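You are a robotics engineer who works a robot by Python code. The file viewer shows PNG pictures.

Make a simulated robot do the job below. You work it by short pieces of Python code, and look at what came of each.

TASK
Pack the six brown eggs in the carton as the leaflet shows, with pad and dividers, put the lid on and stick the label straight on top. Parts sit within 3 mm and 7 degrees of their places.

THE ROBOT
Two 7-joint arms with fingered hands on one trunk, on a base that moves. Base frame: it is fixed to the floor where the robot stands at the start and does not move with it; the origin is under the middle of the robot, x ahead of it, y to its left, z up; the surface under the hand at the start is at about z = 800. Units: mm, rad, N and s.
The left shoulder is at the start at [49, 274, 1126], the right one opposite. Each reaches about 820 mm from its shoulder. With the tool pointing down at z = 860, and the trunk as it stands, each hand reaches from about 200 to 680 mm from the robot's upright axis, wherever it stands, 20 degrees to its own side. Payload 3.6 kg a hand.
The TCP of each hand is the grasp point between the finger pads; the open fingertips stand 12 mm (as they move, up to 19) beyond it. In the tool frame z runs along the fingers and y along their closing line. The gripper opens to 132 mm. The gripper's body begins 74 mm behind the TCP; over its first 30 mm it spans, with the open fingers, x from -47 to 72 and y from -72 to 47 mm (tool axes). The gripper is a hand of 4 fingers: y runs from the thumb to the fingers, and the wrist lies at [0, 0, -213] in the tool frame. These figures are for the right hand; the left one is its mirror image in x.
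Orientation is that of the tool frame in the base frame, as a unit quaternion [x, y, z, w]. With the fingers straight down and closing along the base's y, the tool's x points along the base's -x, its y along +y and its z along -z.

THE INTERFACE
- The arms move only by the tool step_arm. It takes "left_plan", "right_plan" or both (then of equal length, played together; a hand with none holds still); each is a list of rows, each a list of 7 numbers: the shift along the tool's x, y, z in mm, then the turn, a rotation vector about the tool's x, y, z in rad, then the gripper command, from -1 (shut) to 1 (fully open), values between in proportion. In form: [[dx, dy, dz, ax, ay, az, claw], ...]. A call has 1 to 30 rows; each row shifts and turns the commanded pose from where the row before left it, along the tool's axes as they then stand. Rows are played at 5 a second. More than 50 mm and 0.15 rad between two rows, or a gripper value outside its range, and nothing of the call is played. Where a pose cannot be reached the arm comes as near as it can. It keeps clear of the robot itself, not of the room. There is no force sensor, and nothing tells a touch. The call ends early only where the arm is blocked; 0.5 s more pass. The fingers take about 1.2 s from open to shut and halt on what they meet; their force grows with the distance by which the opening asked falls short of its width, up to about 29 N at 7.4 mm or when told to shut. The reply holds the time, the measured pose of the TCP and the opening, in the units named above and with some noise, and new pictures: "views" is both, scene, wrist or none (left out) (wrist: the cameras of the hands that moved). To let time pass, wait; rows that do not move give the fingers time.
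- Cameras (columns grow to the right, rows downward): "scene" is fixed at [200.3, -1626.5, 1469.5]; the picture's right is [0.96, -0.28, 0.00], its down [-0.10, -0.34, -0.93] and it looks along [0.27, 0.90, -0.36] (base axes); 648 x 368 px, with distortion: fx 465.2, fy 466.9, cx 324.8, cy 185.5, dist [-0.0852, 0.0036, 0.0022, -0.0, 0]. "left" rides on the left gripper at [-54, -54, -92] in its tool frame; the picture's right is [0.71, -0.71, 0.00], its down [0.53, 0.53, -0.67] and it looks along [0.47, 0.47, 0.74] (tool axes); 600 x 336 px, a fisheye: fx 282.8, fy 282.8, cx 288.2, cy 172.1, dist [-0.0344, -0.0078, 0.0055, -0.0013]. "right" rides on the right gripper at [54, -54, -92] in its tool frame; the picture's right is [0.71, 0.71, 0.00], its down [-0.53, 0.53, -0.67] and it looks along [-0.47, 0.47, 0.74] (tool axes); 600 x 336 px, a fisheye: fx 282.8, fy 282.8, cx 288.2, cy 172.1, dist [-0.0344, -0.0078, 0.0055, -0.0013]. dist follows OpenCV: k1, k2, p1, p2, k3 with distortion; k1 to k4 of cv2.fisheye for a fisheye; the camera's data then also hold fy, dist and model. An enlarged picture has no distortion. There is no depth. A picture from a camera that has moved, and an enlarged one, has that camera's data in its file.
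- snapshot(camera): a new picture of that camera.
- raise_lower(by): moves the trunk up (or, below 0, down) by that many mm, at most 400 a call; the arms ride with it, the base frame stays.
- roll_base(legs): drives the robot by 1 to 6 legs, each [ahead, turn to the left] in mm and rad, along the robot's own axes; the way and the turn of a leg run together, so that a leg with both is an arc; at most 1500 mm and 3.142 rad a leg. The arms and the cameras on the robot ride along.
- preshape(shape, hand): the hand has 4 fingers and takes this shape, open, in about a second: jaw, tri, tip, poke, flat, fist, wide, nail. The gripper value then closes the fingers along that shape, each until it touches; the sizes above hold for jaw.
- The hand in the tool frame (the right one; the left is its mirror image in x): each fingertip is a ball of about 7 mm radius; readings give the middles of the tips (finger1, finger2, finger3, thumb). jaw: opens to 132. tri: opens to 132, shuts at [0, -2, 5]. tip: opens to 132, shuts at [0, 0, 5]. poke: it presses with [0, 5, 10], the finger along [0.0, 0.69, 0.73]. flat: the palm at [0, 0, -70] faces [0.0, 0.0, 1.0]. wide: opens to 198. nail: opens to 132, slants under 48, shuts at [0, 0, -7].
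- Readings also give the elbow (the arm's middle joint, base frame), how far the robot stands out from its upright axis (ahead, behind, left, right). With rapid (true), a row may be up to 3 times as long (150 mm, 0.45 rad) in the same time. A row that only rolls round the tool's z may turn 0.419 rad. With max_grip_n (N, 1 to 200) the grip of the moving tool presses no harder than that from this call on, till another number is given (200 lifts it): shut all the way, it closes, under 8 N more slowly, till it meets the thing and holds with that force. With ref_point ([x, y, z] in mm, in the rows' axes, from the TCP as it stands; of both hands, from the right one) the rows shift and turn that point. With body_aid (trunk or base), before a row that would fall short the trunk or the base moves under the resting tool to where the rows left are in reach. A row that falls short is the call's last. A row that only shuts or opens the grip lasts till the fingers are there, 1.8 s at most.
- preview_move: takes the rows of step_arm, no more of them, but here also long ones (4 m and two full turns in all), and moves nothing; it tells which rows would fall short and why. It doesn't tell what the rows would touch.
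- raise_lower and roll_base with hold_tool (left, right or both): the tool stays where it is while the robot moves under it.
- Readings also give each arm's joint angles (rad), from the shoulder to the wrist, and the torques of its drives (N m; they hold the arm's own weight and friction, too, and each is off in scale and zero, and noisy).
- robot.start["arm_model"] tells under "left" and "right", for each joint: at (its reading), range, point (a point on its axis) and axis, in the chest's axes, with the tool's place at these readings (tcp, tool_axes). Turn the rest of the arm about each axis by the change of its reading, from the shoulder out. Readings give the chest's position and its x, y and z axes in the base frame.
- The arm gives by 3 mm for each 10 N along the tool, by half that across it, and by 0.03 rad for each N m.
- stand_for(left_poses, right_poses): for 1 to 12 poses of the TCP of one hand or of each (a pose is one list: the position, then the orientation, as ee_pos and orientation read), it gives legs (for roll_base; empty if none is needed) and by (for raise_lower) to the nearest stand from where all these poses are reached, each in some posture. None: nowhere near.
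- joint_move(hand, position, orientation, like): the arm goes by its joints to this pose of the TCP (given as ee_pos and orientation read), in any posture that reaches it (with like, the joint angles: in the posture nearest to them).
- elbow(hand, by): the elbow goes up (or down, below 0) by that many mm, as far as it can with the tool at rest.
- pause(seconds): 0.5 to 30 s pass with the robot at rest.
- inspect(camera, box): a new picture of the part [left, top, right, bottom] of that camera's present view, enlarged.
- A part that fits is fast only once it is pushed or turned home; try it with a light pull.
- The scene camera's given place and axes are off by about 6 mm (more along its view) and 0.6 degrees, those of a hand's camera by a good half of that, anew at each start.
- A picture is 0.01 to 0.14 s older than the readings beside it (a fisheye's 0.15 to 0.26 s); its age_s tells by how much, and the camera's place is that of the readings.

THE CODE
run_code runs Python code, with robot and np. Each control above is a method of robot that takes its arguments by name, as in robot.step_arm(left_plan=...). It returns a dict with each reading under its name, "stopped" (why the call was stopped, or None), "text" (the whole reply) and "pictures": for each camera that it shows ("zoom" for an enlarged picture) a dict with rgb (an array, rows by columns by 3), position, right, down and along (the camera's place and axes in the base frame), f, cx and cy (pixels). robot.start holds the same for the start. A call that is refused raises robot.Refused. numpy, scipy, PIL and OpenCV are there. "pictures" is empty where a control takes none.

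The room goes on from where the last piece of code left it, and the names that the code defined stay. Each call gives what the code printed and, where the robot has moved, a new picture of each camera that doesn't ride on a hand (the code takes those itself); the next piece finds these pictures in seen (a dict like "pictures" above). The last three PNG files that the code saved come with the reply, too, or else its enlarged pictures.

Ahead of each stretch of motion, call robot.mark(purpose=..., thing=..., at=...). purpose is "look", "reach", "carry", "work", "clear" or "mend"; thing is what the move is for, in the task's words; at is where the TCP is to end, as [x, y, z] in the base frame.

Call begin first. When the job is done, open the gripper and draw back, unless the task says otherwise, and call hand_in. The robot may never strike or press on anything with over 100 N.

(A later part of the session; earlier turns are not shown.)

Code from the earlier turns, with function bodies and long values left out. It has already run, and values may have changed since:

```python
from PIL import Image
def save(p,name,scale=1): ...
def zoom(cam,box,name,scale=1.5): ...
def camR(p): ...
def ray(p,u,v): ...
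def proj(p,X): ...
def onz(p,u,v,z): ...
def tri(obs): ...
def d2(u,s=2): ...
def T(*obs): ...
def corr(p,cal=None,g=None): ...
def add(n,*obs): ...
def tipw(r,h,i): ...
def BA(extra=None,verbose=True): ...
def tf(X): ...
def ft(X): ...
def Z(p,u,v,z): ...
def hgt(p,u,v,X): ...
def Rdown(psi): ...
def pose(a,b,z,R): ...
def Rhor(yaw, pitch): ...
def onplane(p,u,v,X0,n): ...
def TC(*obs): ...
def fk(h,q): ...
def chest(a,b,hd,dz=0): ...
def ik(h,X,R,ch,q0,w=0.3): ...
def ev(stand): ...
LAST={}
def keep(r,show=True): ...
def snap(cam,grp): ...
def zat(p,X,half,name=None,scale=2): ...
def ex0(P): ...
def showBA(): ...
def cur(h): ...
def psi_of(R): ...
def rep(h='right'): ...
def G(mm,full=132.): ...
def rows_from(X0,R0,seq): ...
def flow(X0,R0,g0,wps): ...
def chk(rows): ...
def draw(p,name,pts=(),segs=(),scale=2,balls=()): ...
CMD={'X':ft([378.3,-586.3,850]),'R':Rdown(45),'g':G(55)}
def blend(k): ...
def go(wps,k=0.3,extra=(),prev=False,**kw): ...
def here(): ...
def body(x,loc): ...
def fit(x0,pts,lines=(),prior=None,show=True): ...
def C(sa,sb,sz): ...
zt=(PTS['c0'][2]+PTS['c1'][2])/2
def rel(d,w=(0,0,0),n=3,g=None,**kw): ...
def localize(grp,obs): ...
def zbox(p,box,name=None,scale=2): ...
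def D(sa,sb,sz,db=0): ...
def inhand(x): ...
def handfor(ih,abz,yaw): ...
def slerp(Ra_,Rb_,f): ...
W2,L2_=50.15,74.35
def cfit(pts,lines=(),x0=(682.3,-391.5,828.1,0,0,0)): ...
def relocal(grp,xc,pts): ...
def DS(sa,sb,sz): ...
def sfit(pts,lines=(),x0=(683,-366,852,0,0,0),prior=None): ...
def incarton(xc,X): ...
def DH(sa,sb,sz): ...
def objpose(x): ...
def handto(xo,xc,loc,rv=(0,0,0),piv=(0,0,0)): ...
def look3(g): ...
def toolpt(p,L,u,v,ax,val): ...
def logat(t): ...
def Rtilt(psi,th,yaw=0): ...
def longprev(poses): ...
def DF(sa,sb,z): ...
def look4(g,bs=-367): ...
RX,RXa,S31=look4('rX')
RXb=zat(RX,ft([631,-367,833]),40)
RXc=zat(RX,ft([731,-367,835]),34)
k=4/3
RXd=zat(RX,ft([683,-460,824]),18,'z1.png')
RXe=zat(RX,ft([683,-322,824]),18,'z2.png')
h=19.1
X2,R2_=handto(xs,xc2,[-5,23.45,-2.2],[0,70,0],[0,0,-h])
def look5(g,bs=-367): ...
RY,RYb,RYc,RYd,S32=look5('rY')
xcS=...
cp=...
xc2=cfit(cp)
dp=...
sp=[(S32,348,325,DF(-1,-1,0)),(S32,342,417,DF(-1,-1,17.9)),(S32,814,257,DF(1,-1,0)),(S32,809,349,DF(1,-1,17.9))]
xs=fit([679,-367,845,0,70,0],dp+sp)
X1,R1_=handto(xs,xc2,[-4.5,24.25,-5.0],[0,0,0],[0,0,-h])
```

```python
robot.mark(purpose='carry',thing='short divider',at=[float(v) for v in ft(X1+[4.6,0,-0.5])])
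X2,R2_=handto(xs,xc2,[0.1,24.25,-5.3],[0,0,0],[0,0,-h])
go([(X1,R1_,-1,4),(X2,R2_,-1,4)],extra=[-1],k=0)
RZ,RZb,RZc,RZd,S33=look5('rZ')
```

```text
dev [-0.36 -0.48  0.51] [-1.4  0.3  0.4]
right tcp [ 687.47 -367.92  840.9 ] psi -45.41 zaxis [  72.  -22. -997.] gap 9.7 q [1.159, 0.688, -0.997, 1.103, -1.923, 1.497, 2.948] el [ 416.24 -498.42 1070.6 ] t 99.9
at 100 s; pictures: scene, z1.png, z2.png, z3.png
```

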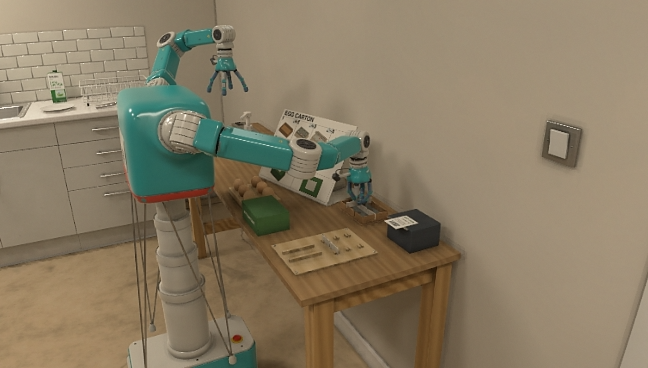

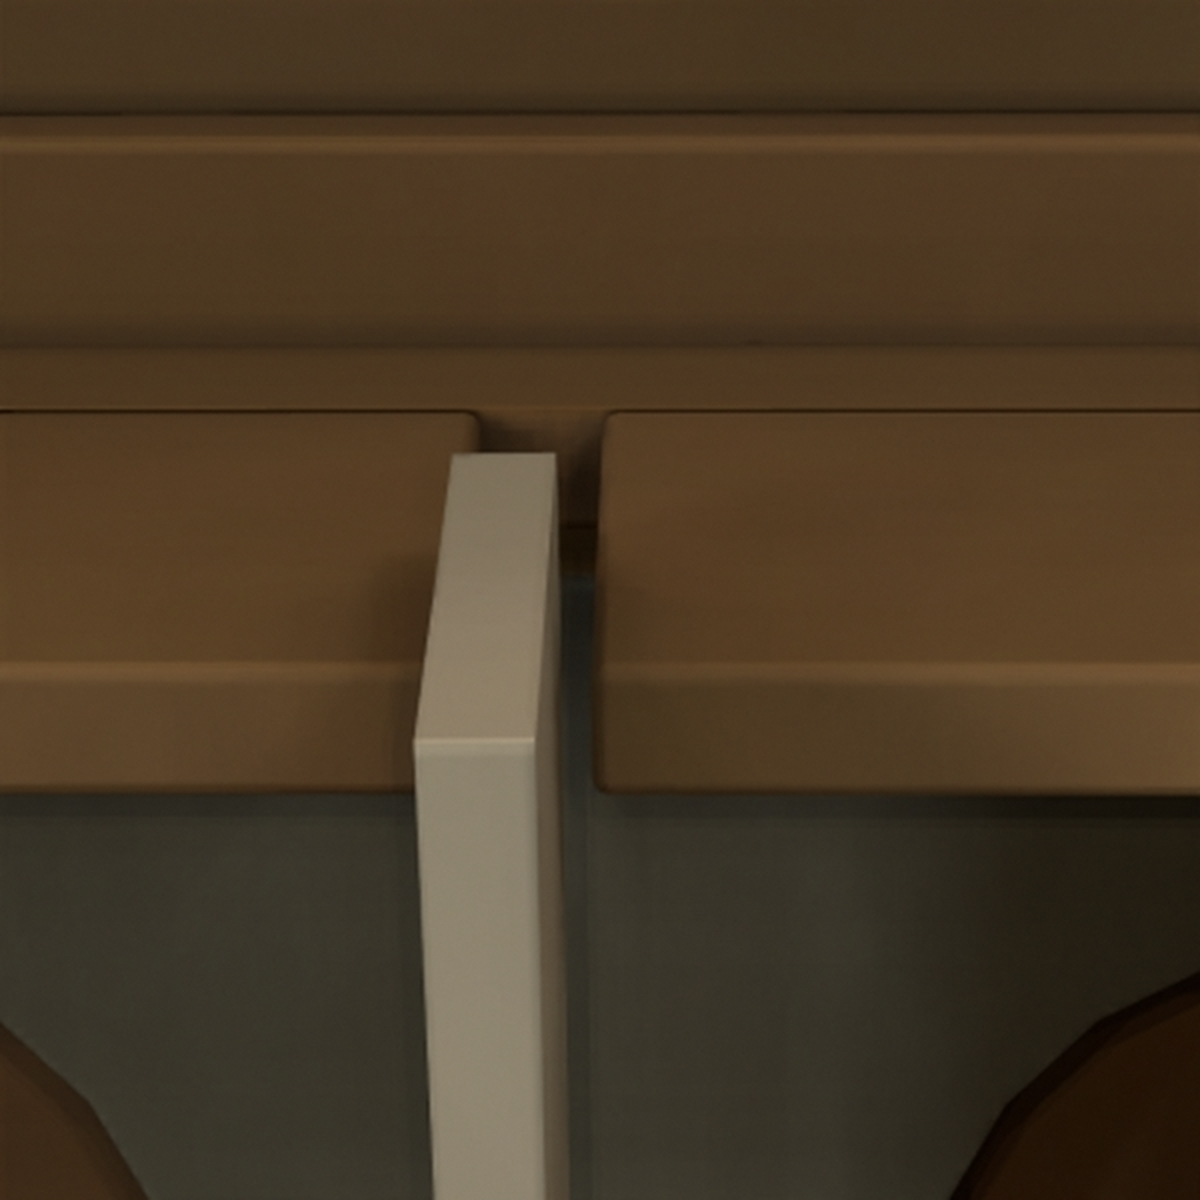

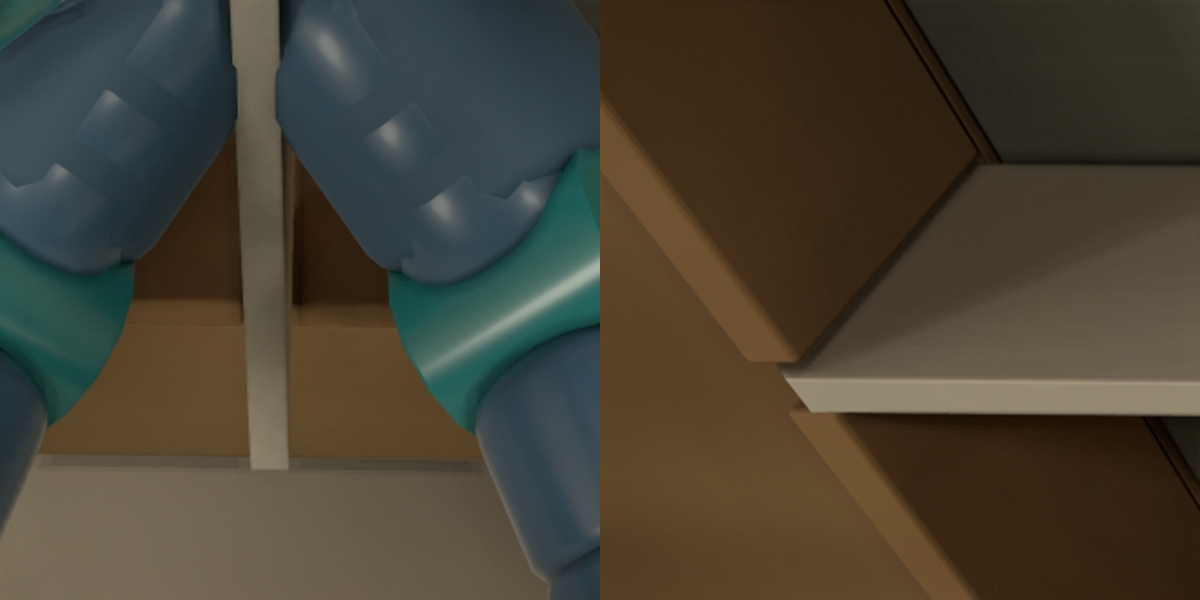

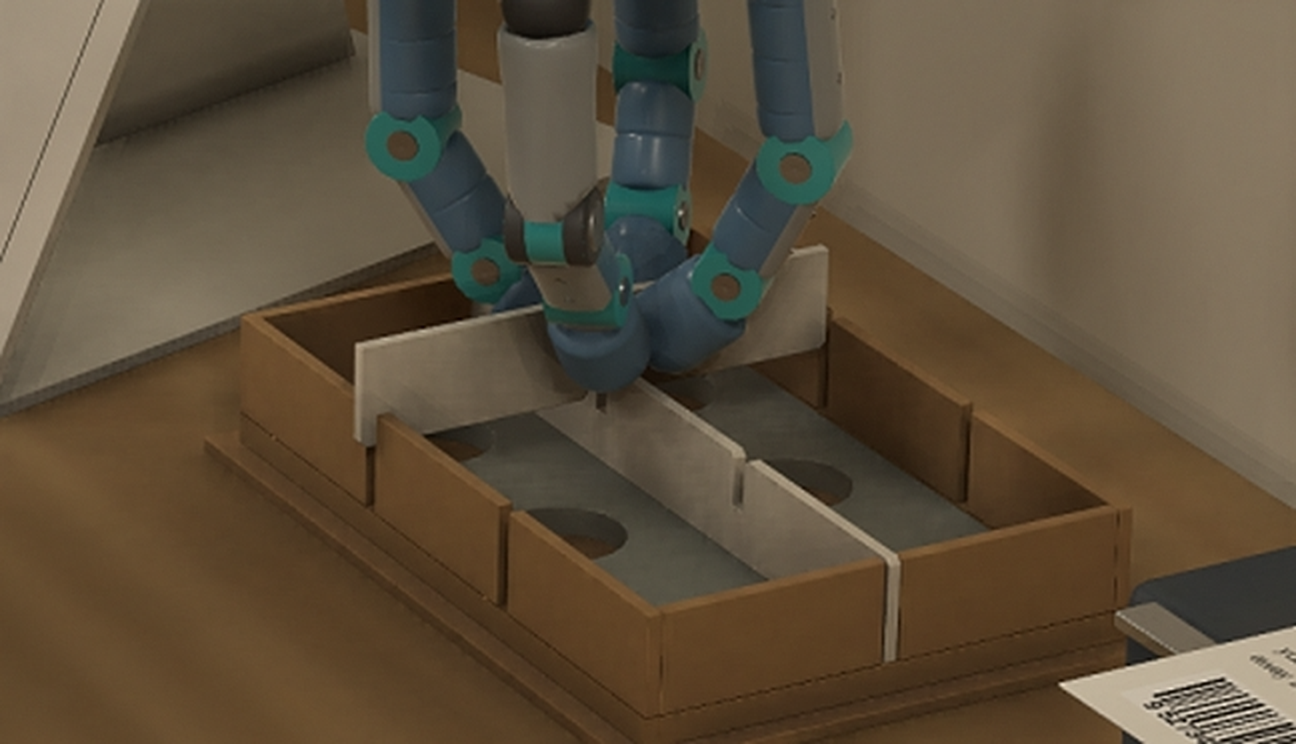

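```python
def cS(S_,a,b,c,d):
    x=fit([683,-392,828.1,0,0,0],[(S_,*a,[-W2,-L2_,0]),(S_,*b,[W2,-L2_,0]),(S_,*c,[-W2,L2_,0]),(S_,*d,[-W2,-L2_,-19.8])],prior=lambda x:[x[3]/.01,x[4]/.01,(x[2]-828.1)/.01],show=False); print('carton',x); return x
xcS=cS(S33,(656,614),(1132,508),(241,317),(651,716))
cp=[(RZb,595,672,[-W2,25.95,0]),(RZb,595,795,[-W2+3,25.95,0]),(RZb,604,410,[-W2,25.95,-20]),(RZb,478,410,[-W2,22.55,-20]),(RZc,486,650,[W2,22.55,0]),(RZc,596,654,[W2,25.95,0]),(RZd,298,722,[-1.7,-L2_,0]),(RZd,378,822,[1.7,-L2_,0])]
relocal('rZ',xcS,cp); xc2=cfit(cp)
dp=[(RZb,414,740,DF(-1,-1,0)),(RZb,535,739,DF(-1,1,0)),(RZb,453,453,DF(-1,-1,17.9)),(RZb,556,453,DF(-1,1,17.9)),(RZc,502,938,DF(1,-1,0)),(RZc,577,938,DF(1,1,0))]
sp=[(S33,364,347,DF(-1,-1,0)),(S33,363,438,DF(-1,-1,17.9)),(S33,828,248,DF(1,-1,0))]
xs=fit([683,-367,842,0,0,0],dp+sp)
print([incarton(xc2,body(xs,DF(a,0,z))) for a in (-1,1) for z in (0,h)])
print('long end',incarton(xc2,Z(RZd,380,756,zt+.1)))
```

```text
carton [ 685.76 -392.26  828.1     0.      0.      8.49]
loc [ 0.52  0.27 -0.19 -0.13  0.52  9.09] [-0.8 -1.8 -0.7  2.8  0.6 -0.1  2.3 -0.1  1.9  0.2 -5.4 -1.1  2.1  2.9 -2.  -0.4]
fit [ 685.76 -392.28  828.08   -0.32   -0.76    8.11] 
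 res [-0.7 -2.1 -0.6  2.4  0.6 -0.   2.3 -0.   1.4  0.4 -5.8 -1.   1.5  2.5 -2.6 -0.8 -0.2 -0.4] 
 sd [0.05 0.04 0.11 1.29 1.81 0.8 ]
fit [ 682.02 -368.09  842.37    1.17    5.84   17.56] 
 res [-1.7 -0.4  1.3 -0.5 -1.7  1.1  1.3  0.6 -1.1 -0.3  1.   0.1 -0.8 -0.5 -1.3 -1.1 -1.6  0.8] 
 sd [0.07 0.05 0.14 5.8  1.79 1.03]
[array([-53.65,  23.74,  14.63]), array([-53.77,  23.77,  -4.47]), array([46.58, 24.69, 13.97]), array([46.46, 24.72, -5.13])]
long end [ -0.74 -72.65   0.07]
at 100 s; pictures: none, as the robot has not moved
```

```python
rel([-0.2,0.03,0],[0,0,-7],n=3,extra=[-1],k=0)
Ra_,Rab,Rac,Rad,S34=look5('ra')
```

```text
dev [-0.29 -0.08  0.41] [-5.5  0.3 -5.4]
right tcp [ 687.34 -367.49  840.8 ] psi -46.14 zaxis [  72.  -27. -997.] gap 9.7 q [1.159, 0.686, -0.997, 1.103, -1.925, 1.499, 2.958] el [ 416.24 -498.42 1070.6 ] t 100.8
at 101 s; pictures: scene, z1.png, z2.png, z3.png
```

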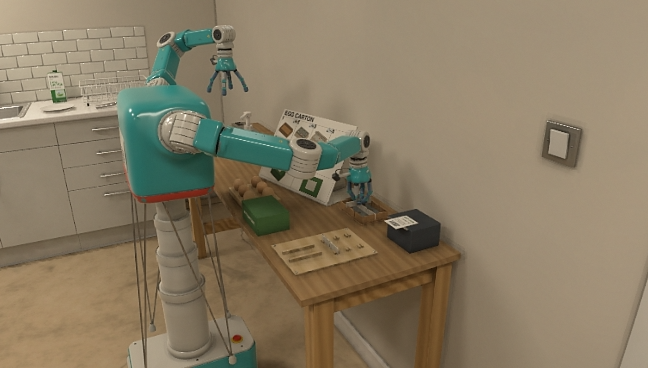

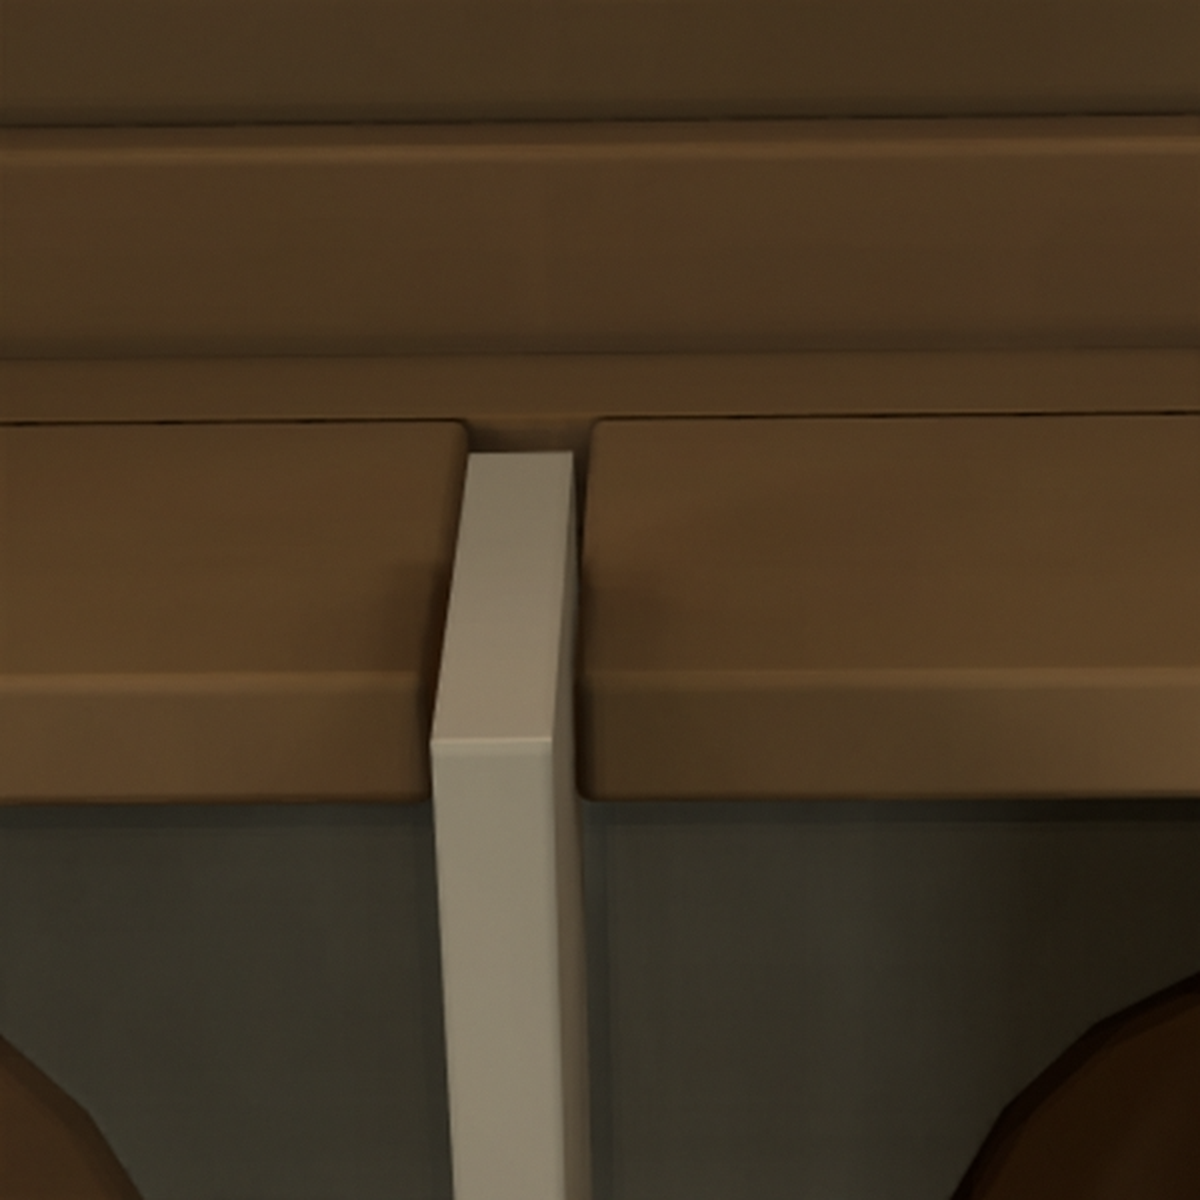

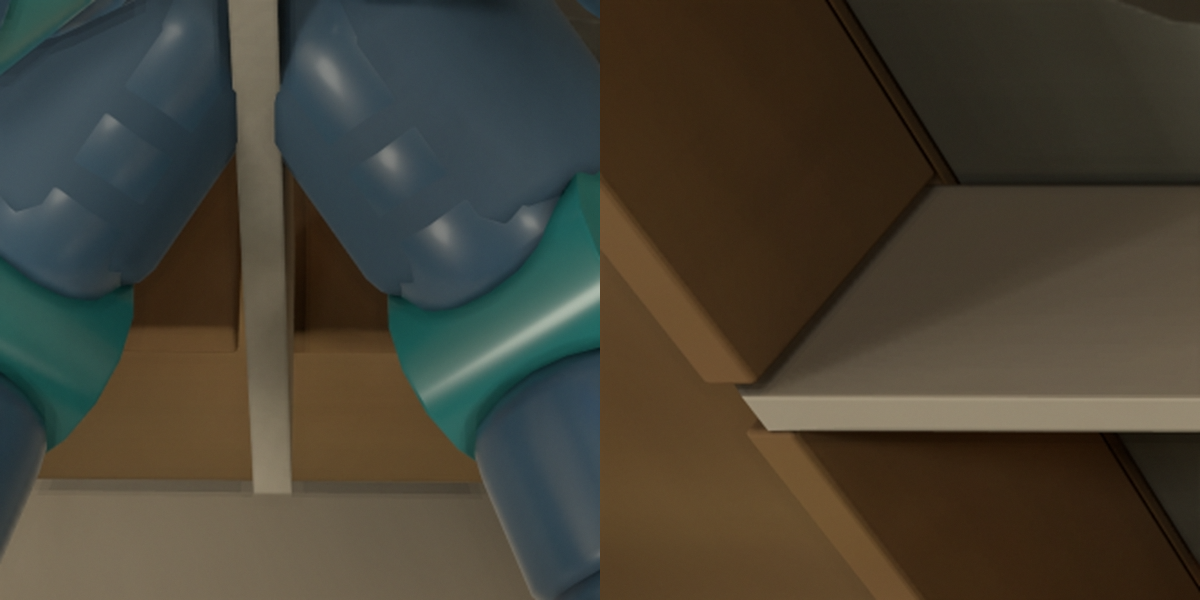

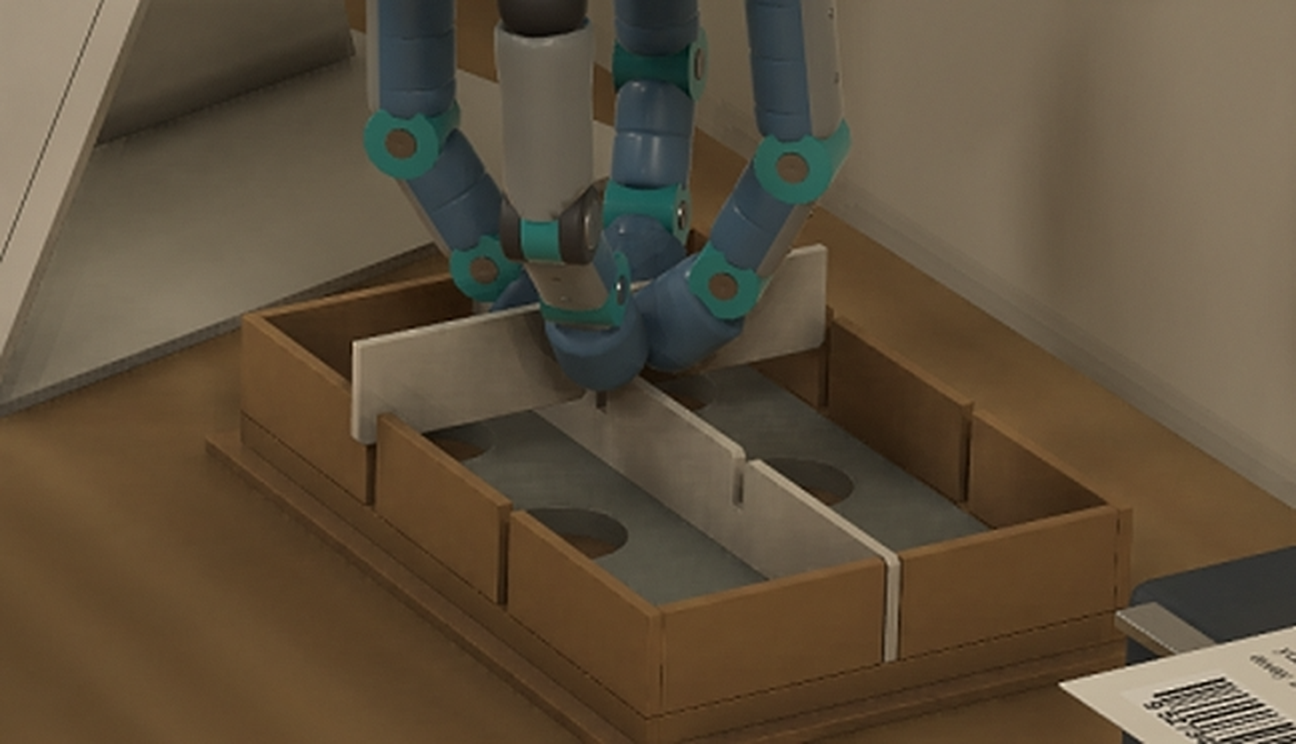

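```python
Rb_,Rbb,Rbc,Rbd,S35=look5('b_')
print(LAST.keys()); print(here())
```

```text
dict_keys(['stopped', 'text', 't', 'left_ee_pos', 'left_orientation', 'left_finger_gap', 'left_shape', 'left_fingertips', 'left_joint angles', 'left_joint torques', 'left_elbow', 'right_ee_pos', 'right_orientation', 'right_finger_gap', 'right_shape', 'right_fingertips', 'right_joint angles', 'right_joint torques', 'right_elbow', "right joints allow a turn about the tool's z of", 'trunk travel left (down, up)', 'robot x, y, heading', 'stands out', 'chest position', 'chest axes'])
[ 687.63 -367.42  840.39]
at 101 s; pictures: z1.png, z2.png, z3.png
```

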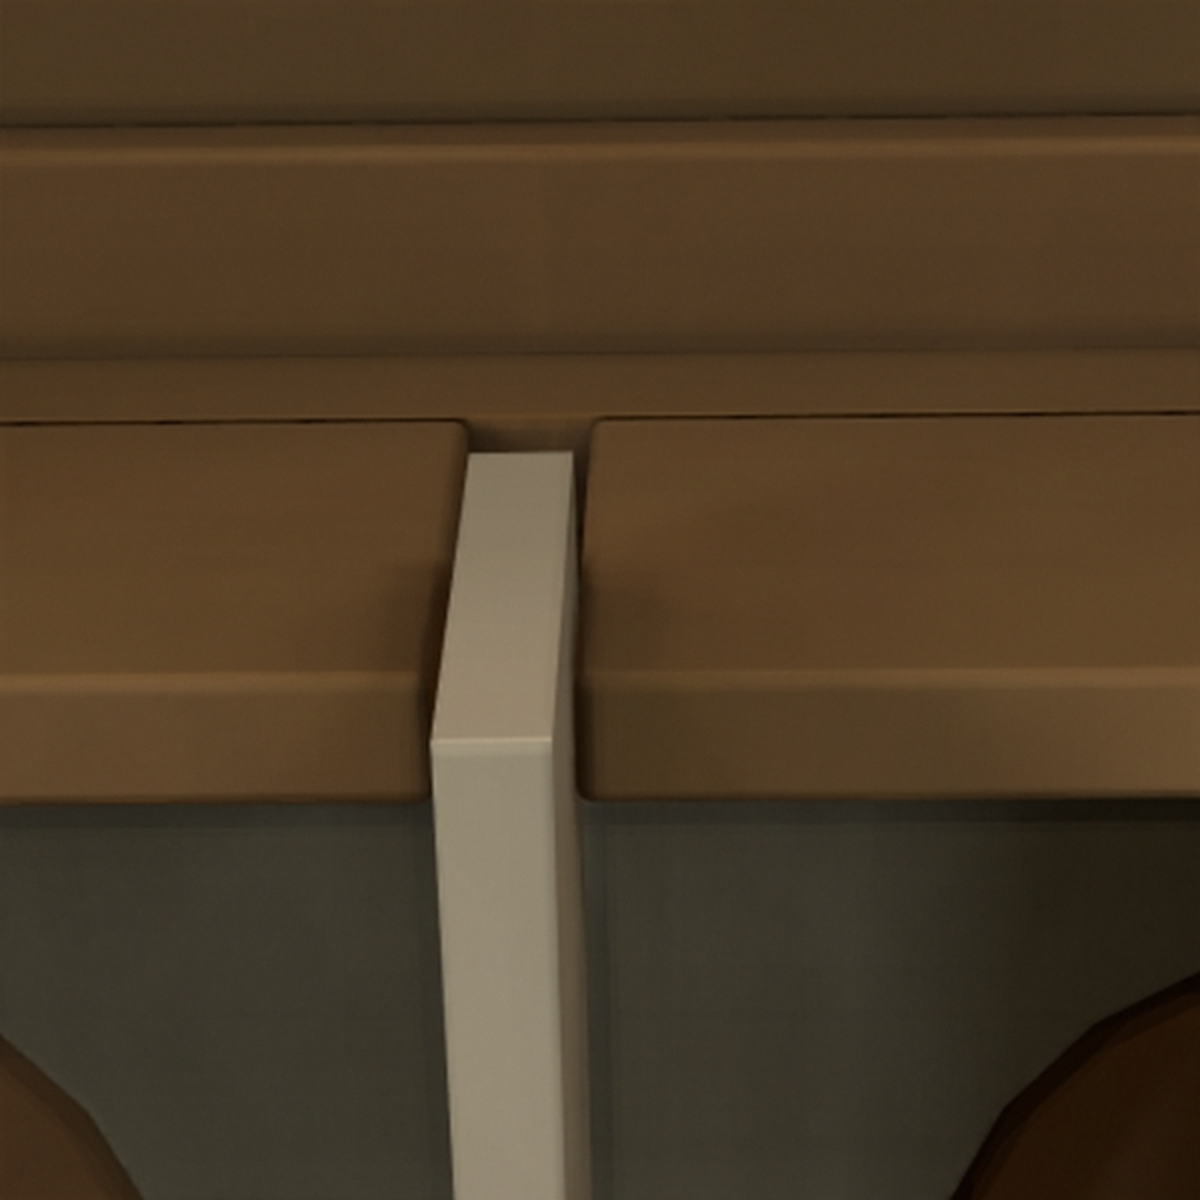

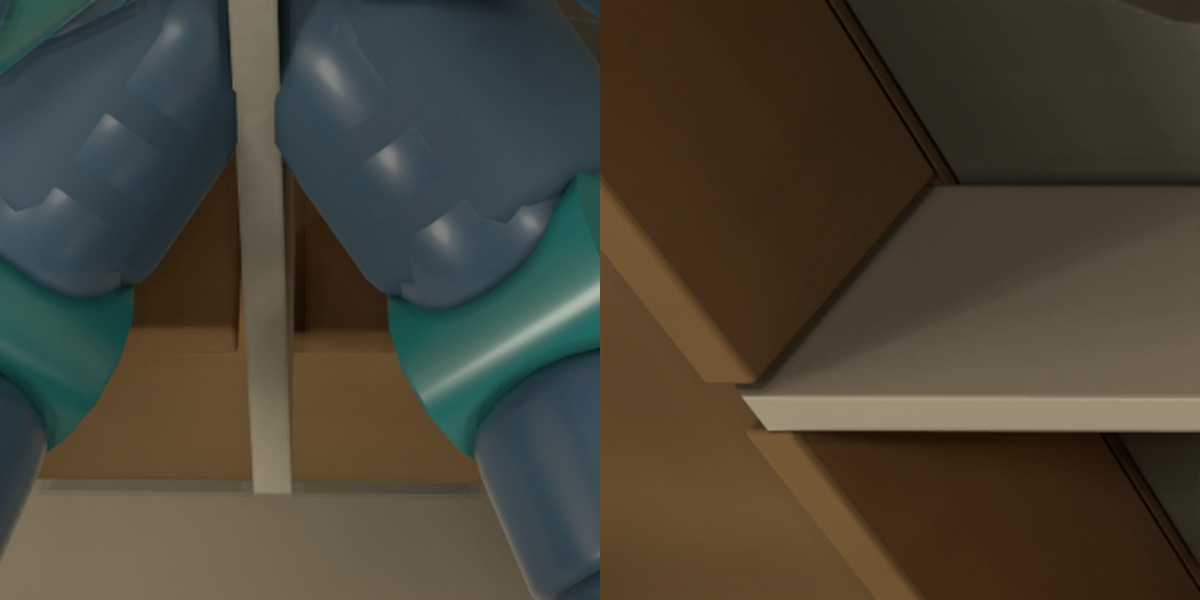

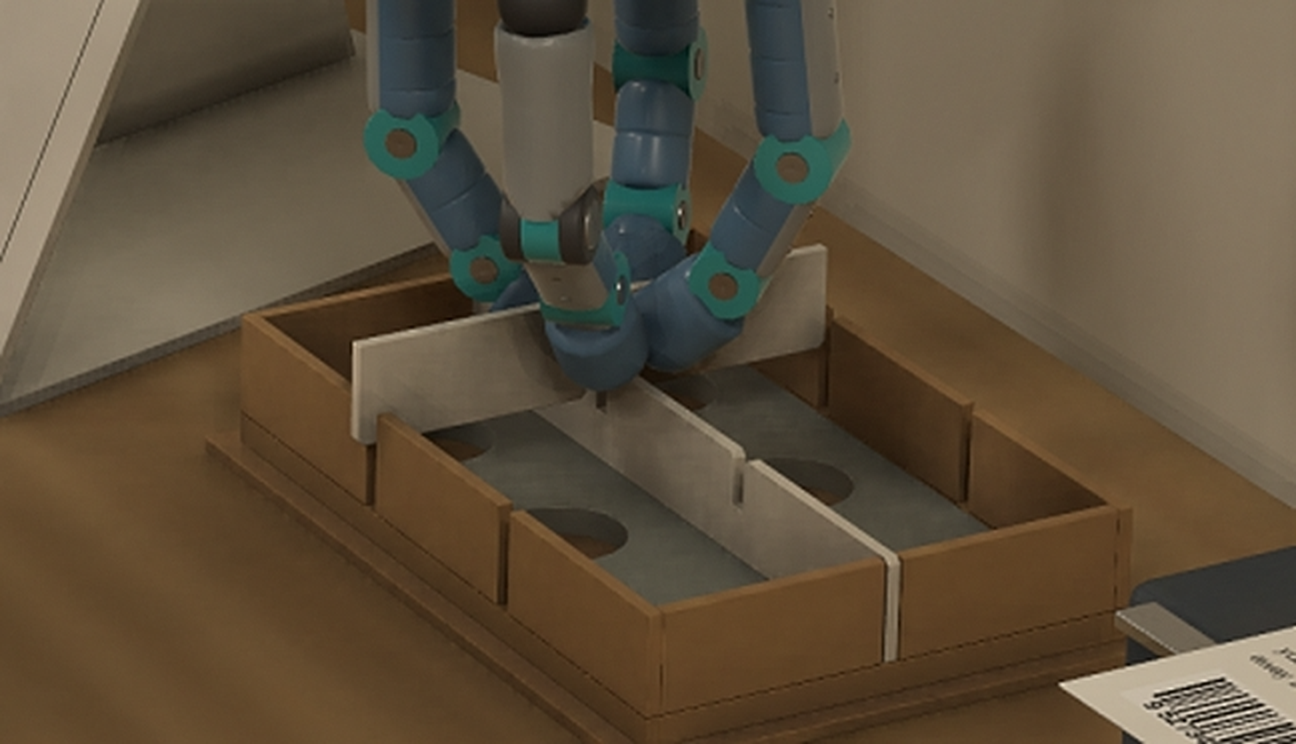

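```python
robot.mark(purpose='carry',thing='short divider',at=list(map(float,ft(here()+[3.9,-0.3,0]))))
H=here()
go([(H+[0,-0.35,0],CMD['R'],-1,2),(H+[3.9,-0.33,0],CMD['R'],-1,4)],k=0,extra=[-1])
Rc_,Rcb,Rcc,Rcd,S36=look5('c_')
```

```text
dev [-1.7   0.53  0.81] [-4.7  2.  -1.6]
right tcp [ 689.82 -367.22  841.2 ] psi -45.92 zaxis [  70.  -26. -997.] gap 9.6 q [1.168, 0.675, -0.998, 1.075, -1.923, 1.497, 2.943] el [ 417.3  -490.08 1068.8 ] t 102.3
at 102 s; pictures: scene, z1.png, z2.png, z3.png
```

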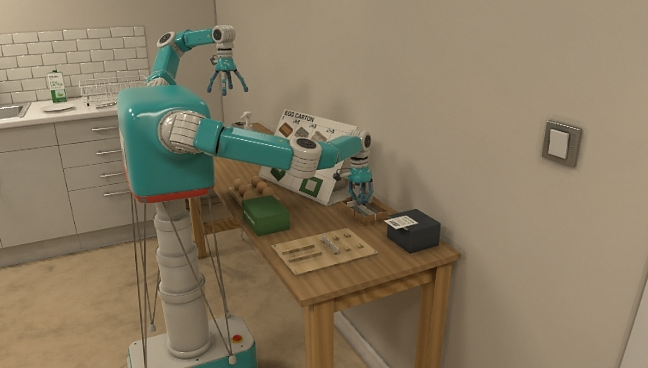

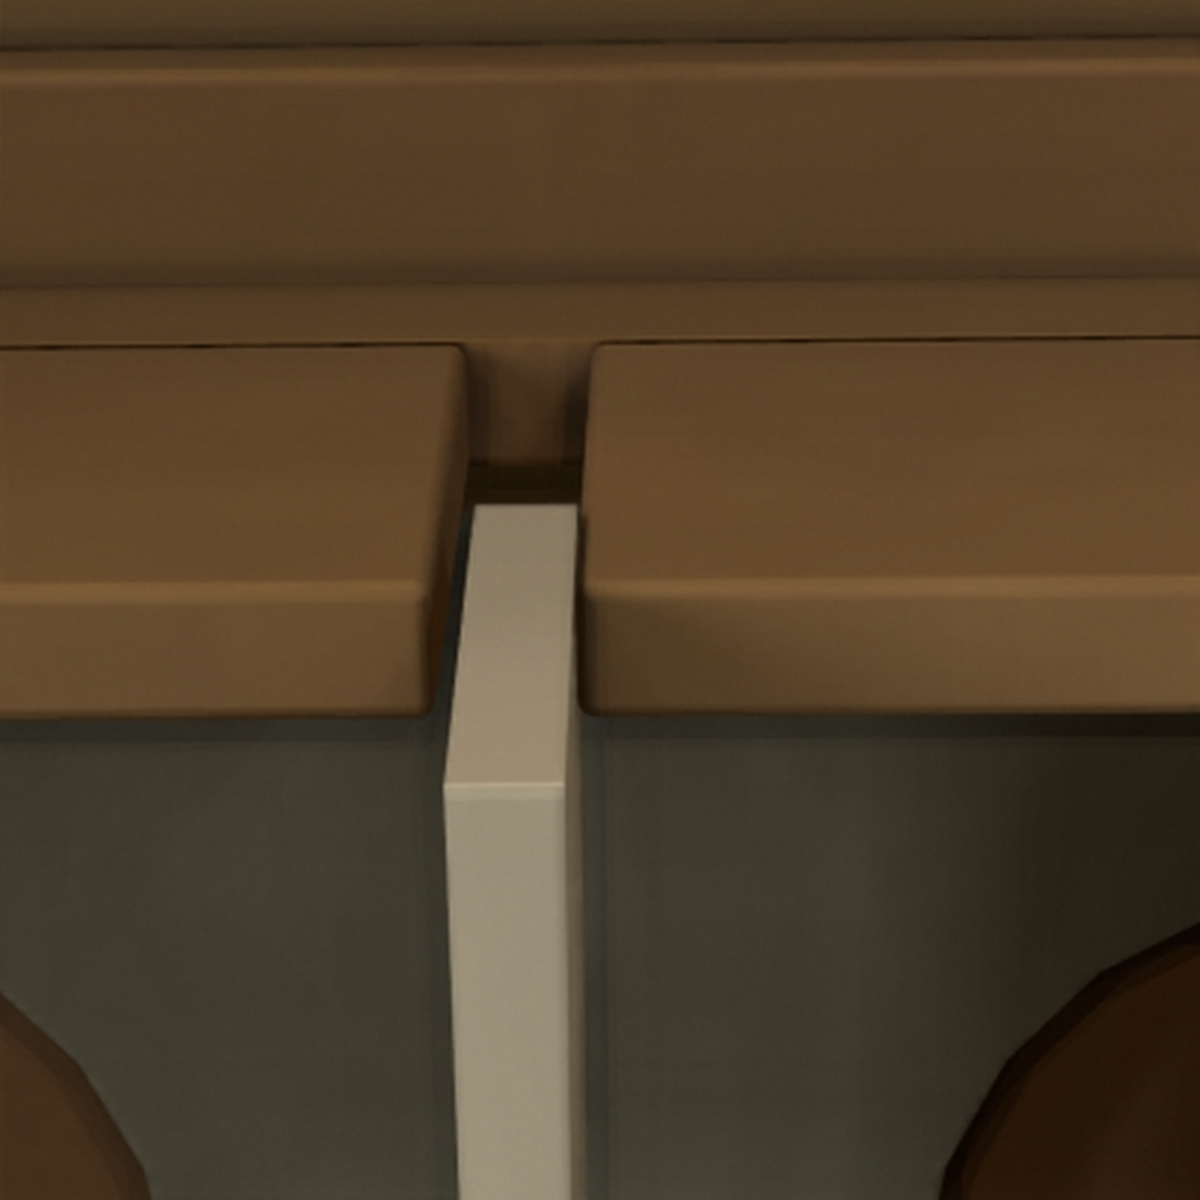

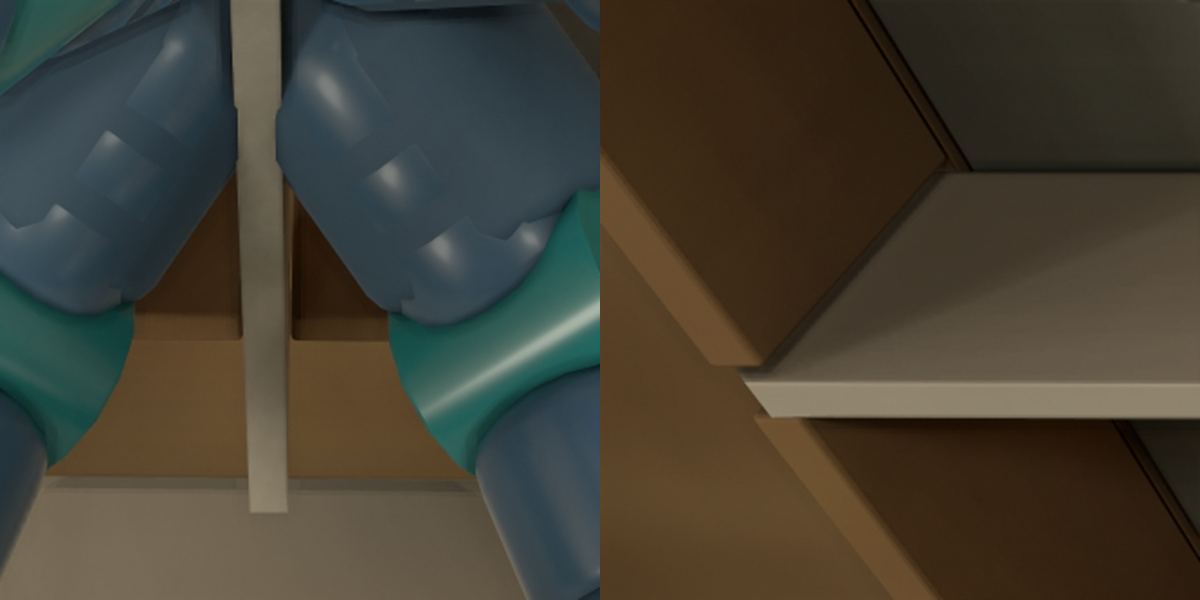

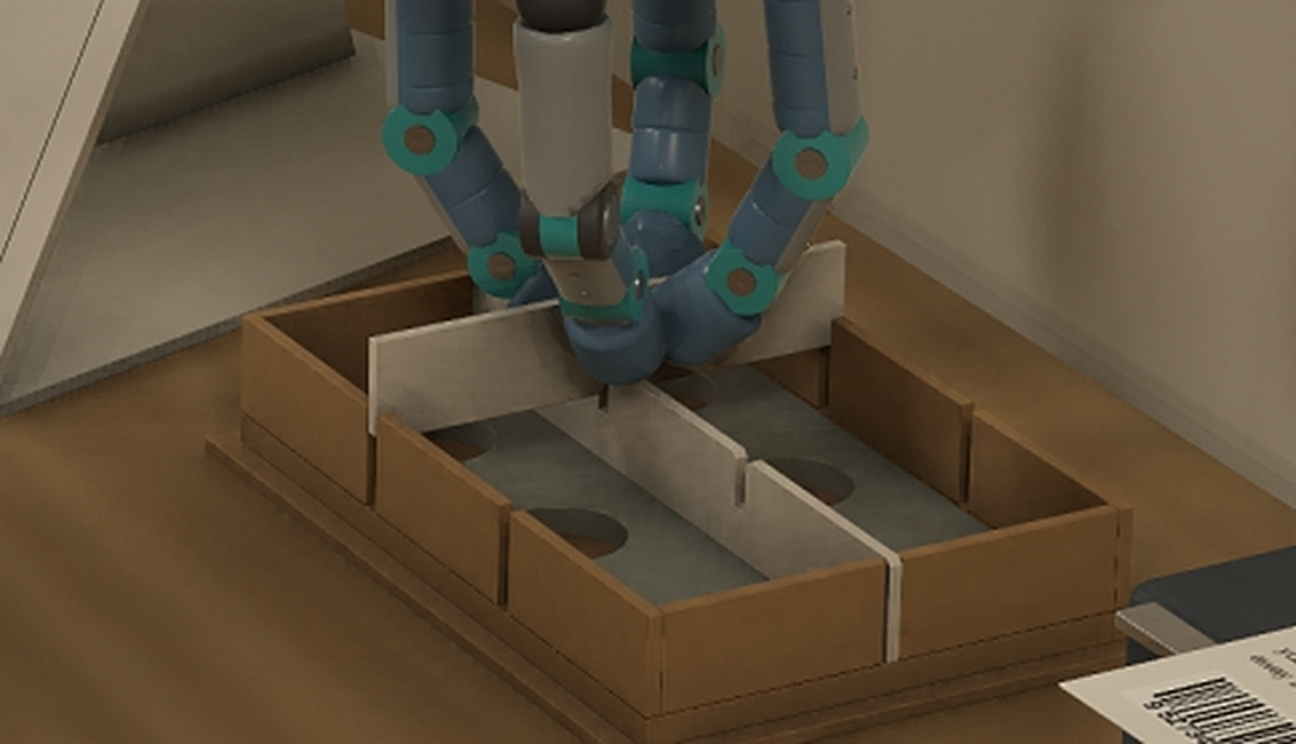

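```python
S=snap('scene','s')
s1=zat(S,ft([636,-368,828]),7); s2=zat(S,ft([735,-367,828]),7); s3=zat(S,ft([686,-368,824]),7)
print(s1['rgb'].shape,s1['f'],s2['f'])
save(s1,'z1.png',2); save(s2,'z2.png',2); save(s3,'z3.png',2)
A=Z(Rcb,420,586,828.1);B=Z(Rcb,590,580,828.1);print(A,B, Z(Rcb,420,714,828.1))
for zz in (822.5,823.5,824.5): print(zz,Z(Rcb,526,504,zz),Z(Rcb,504,783,zz+19.1))
```

```text
(372, 648, 3) 6931.4 6931.4
[ 689.21 -256.07  828.1 ] [ 688.41 -252.07  828.1 ] [ 692.02 -255.72  828.1 ]
822.5 [ 688.67 -253.77  822.5 ] [ 688.5  -253.63  841.6 ]
823.5 [ 688.38 -253.77  823.5 ] [ 688.14 -253.64  842.6 ]
824.5 [ 688.1  -253.78  824.5 ] [ 687.79 -253.66  843.6 ]
at 102 s; pictures: z1.png, z2.png, z3.png
```

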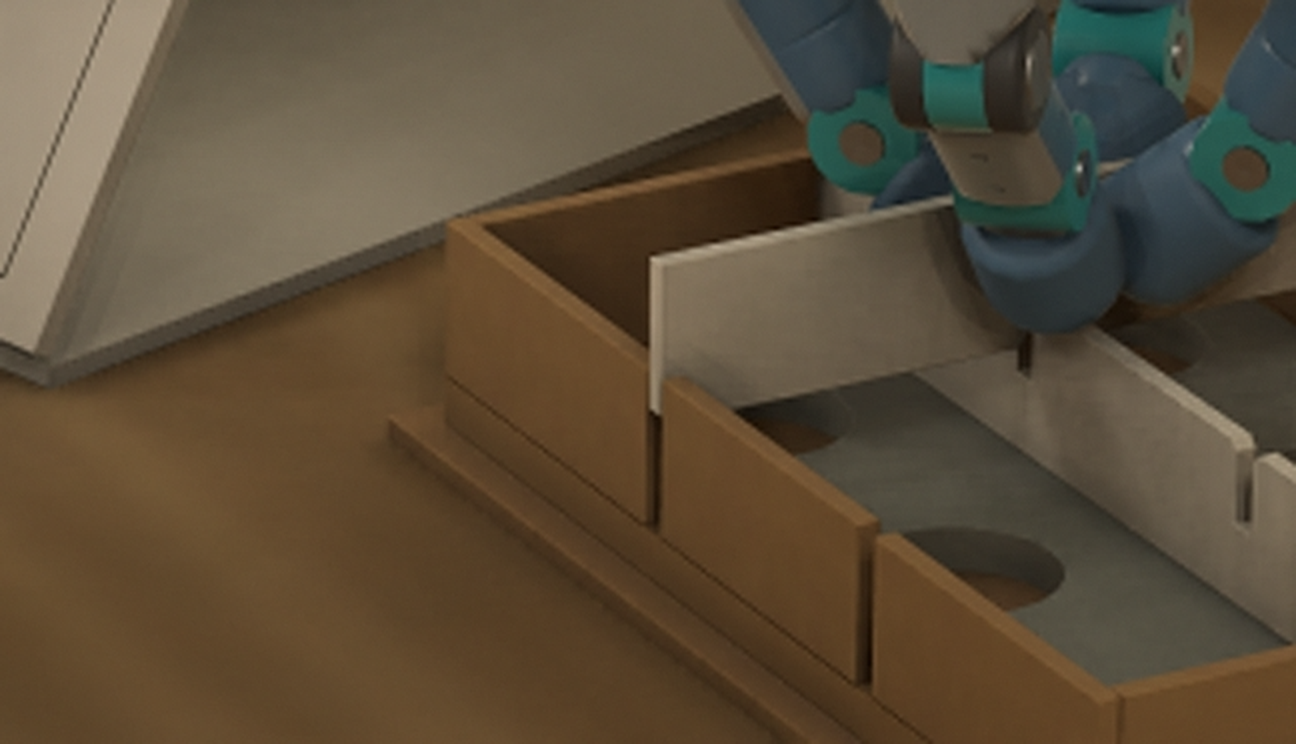

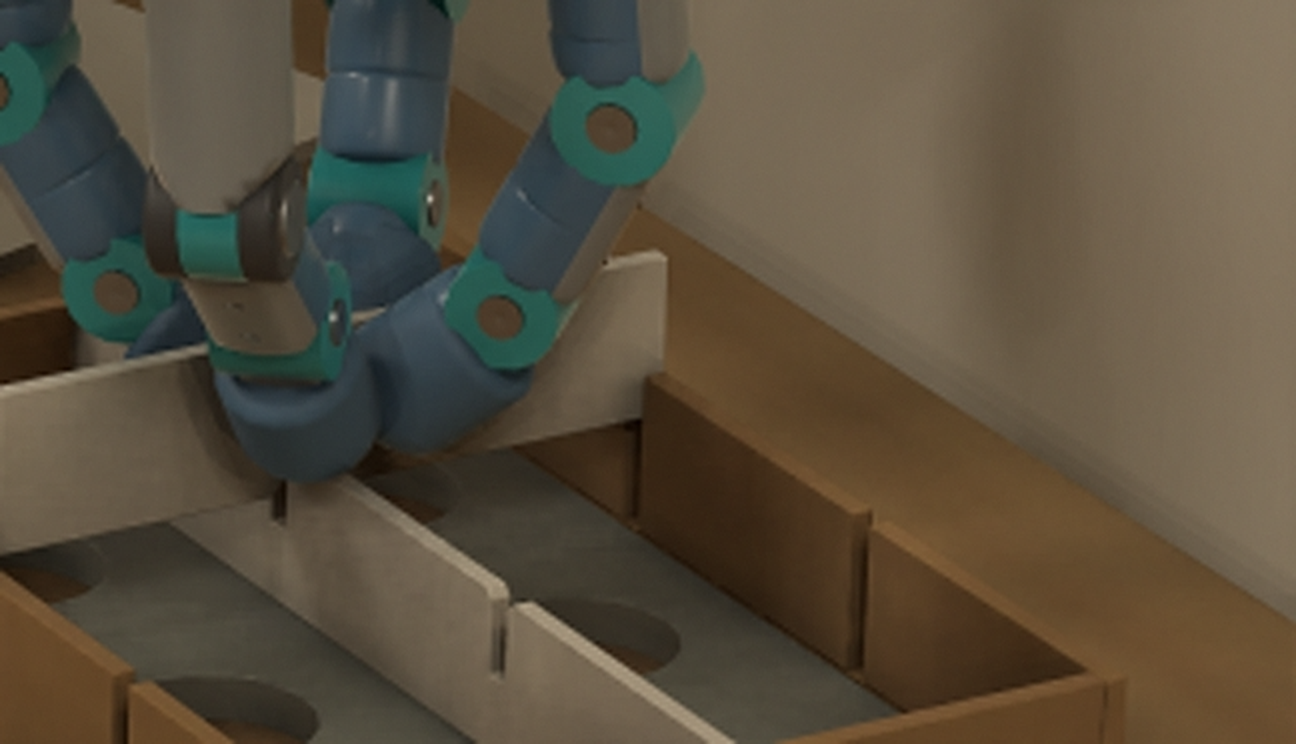

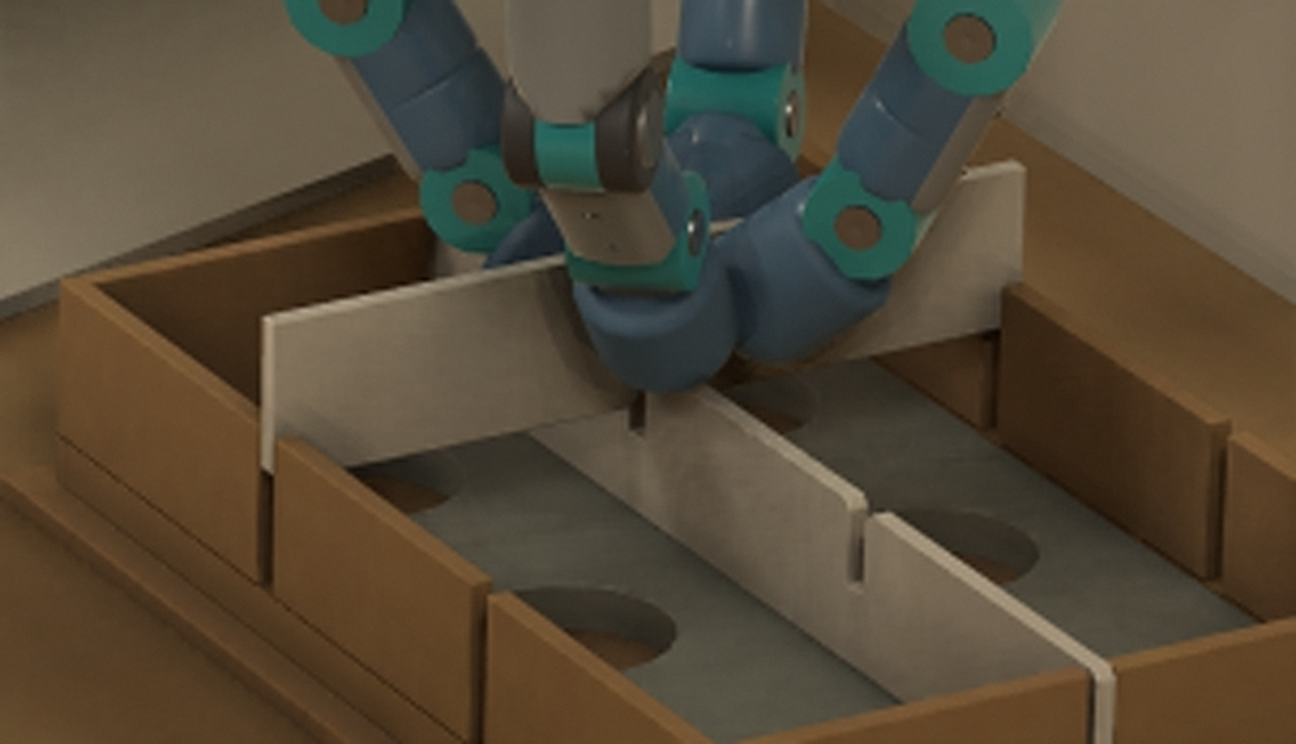

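```python
robot.mark(purpose='clear',thing='short divider',at=list(map(float,CMD['X'])))
go([],k=0,extra=[G(30),G(30)])
print(LAST['right_fingertips'])
Rd_,Rdb,Rdc,Rdd,S37=look5('d_')
```

```text
dev [-1.72  0.43  0.71] [-4.7  2.  -1.6]
right tcp [ 689.81 -367.32  841.1 ] psi -45.92 zaxis [  70.  -26. -997.] gap 30.2 q [1.168, 0.677, -0.998, 1.075, -1.925, 1.496, 2.943] el [ 417.3  -490.08 1068.8 ] t 103.7
[[22.2, -0.1, 4.5], [-0.2, 20.8, 4.7], [-20.5, 0.3, 5.3], [0.1, -22.0, 4.4]]
at 104 s; pictures: scene, z1.png, z2.png, z3.png
```

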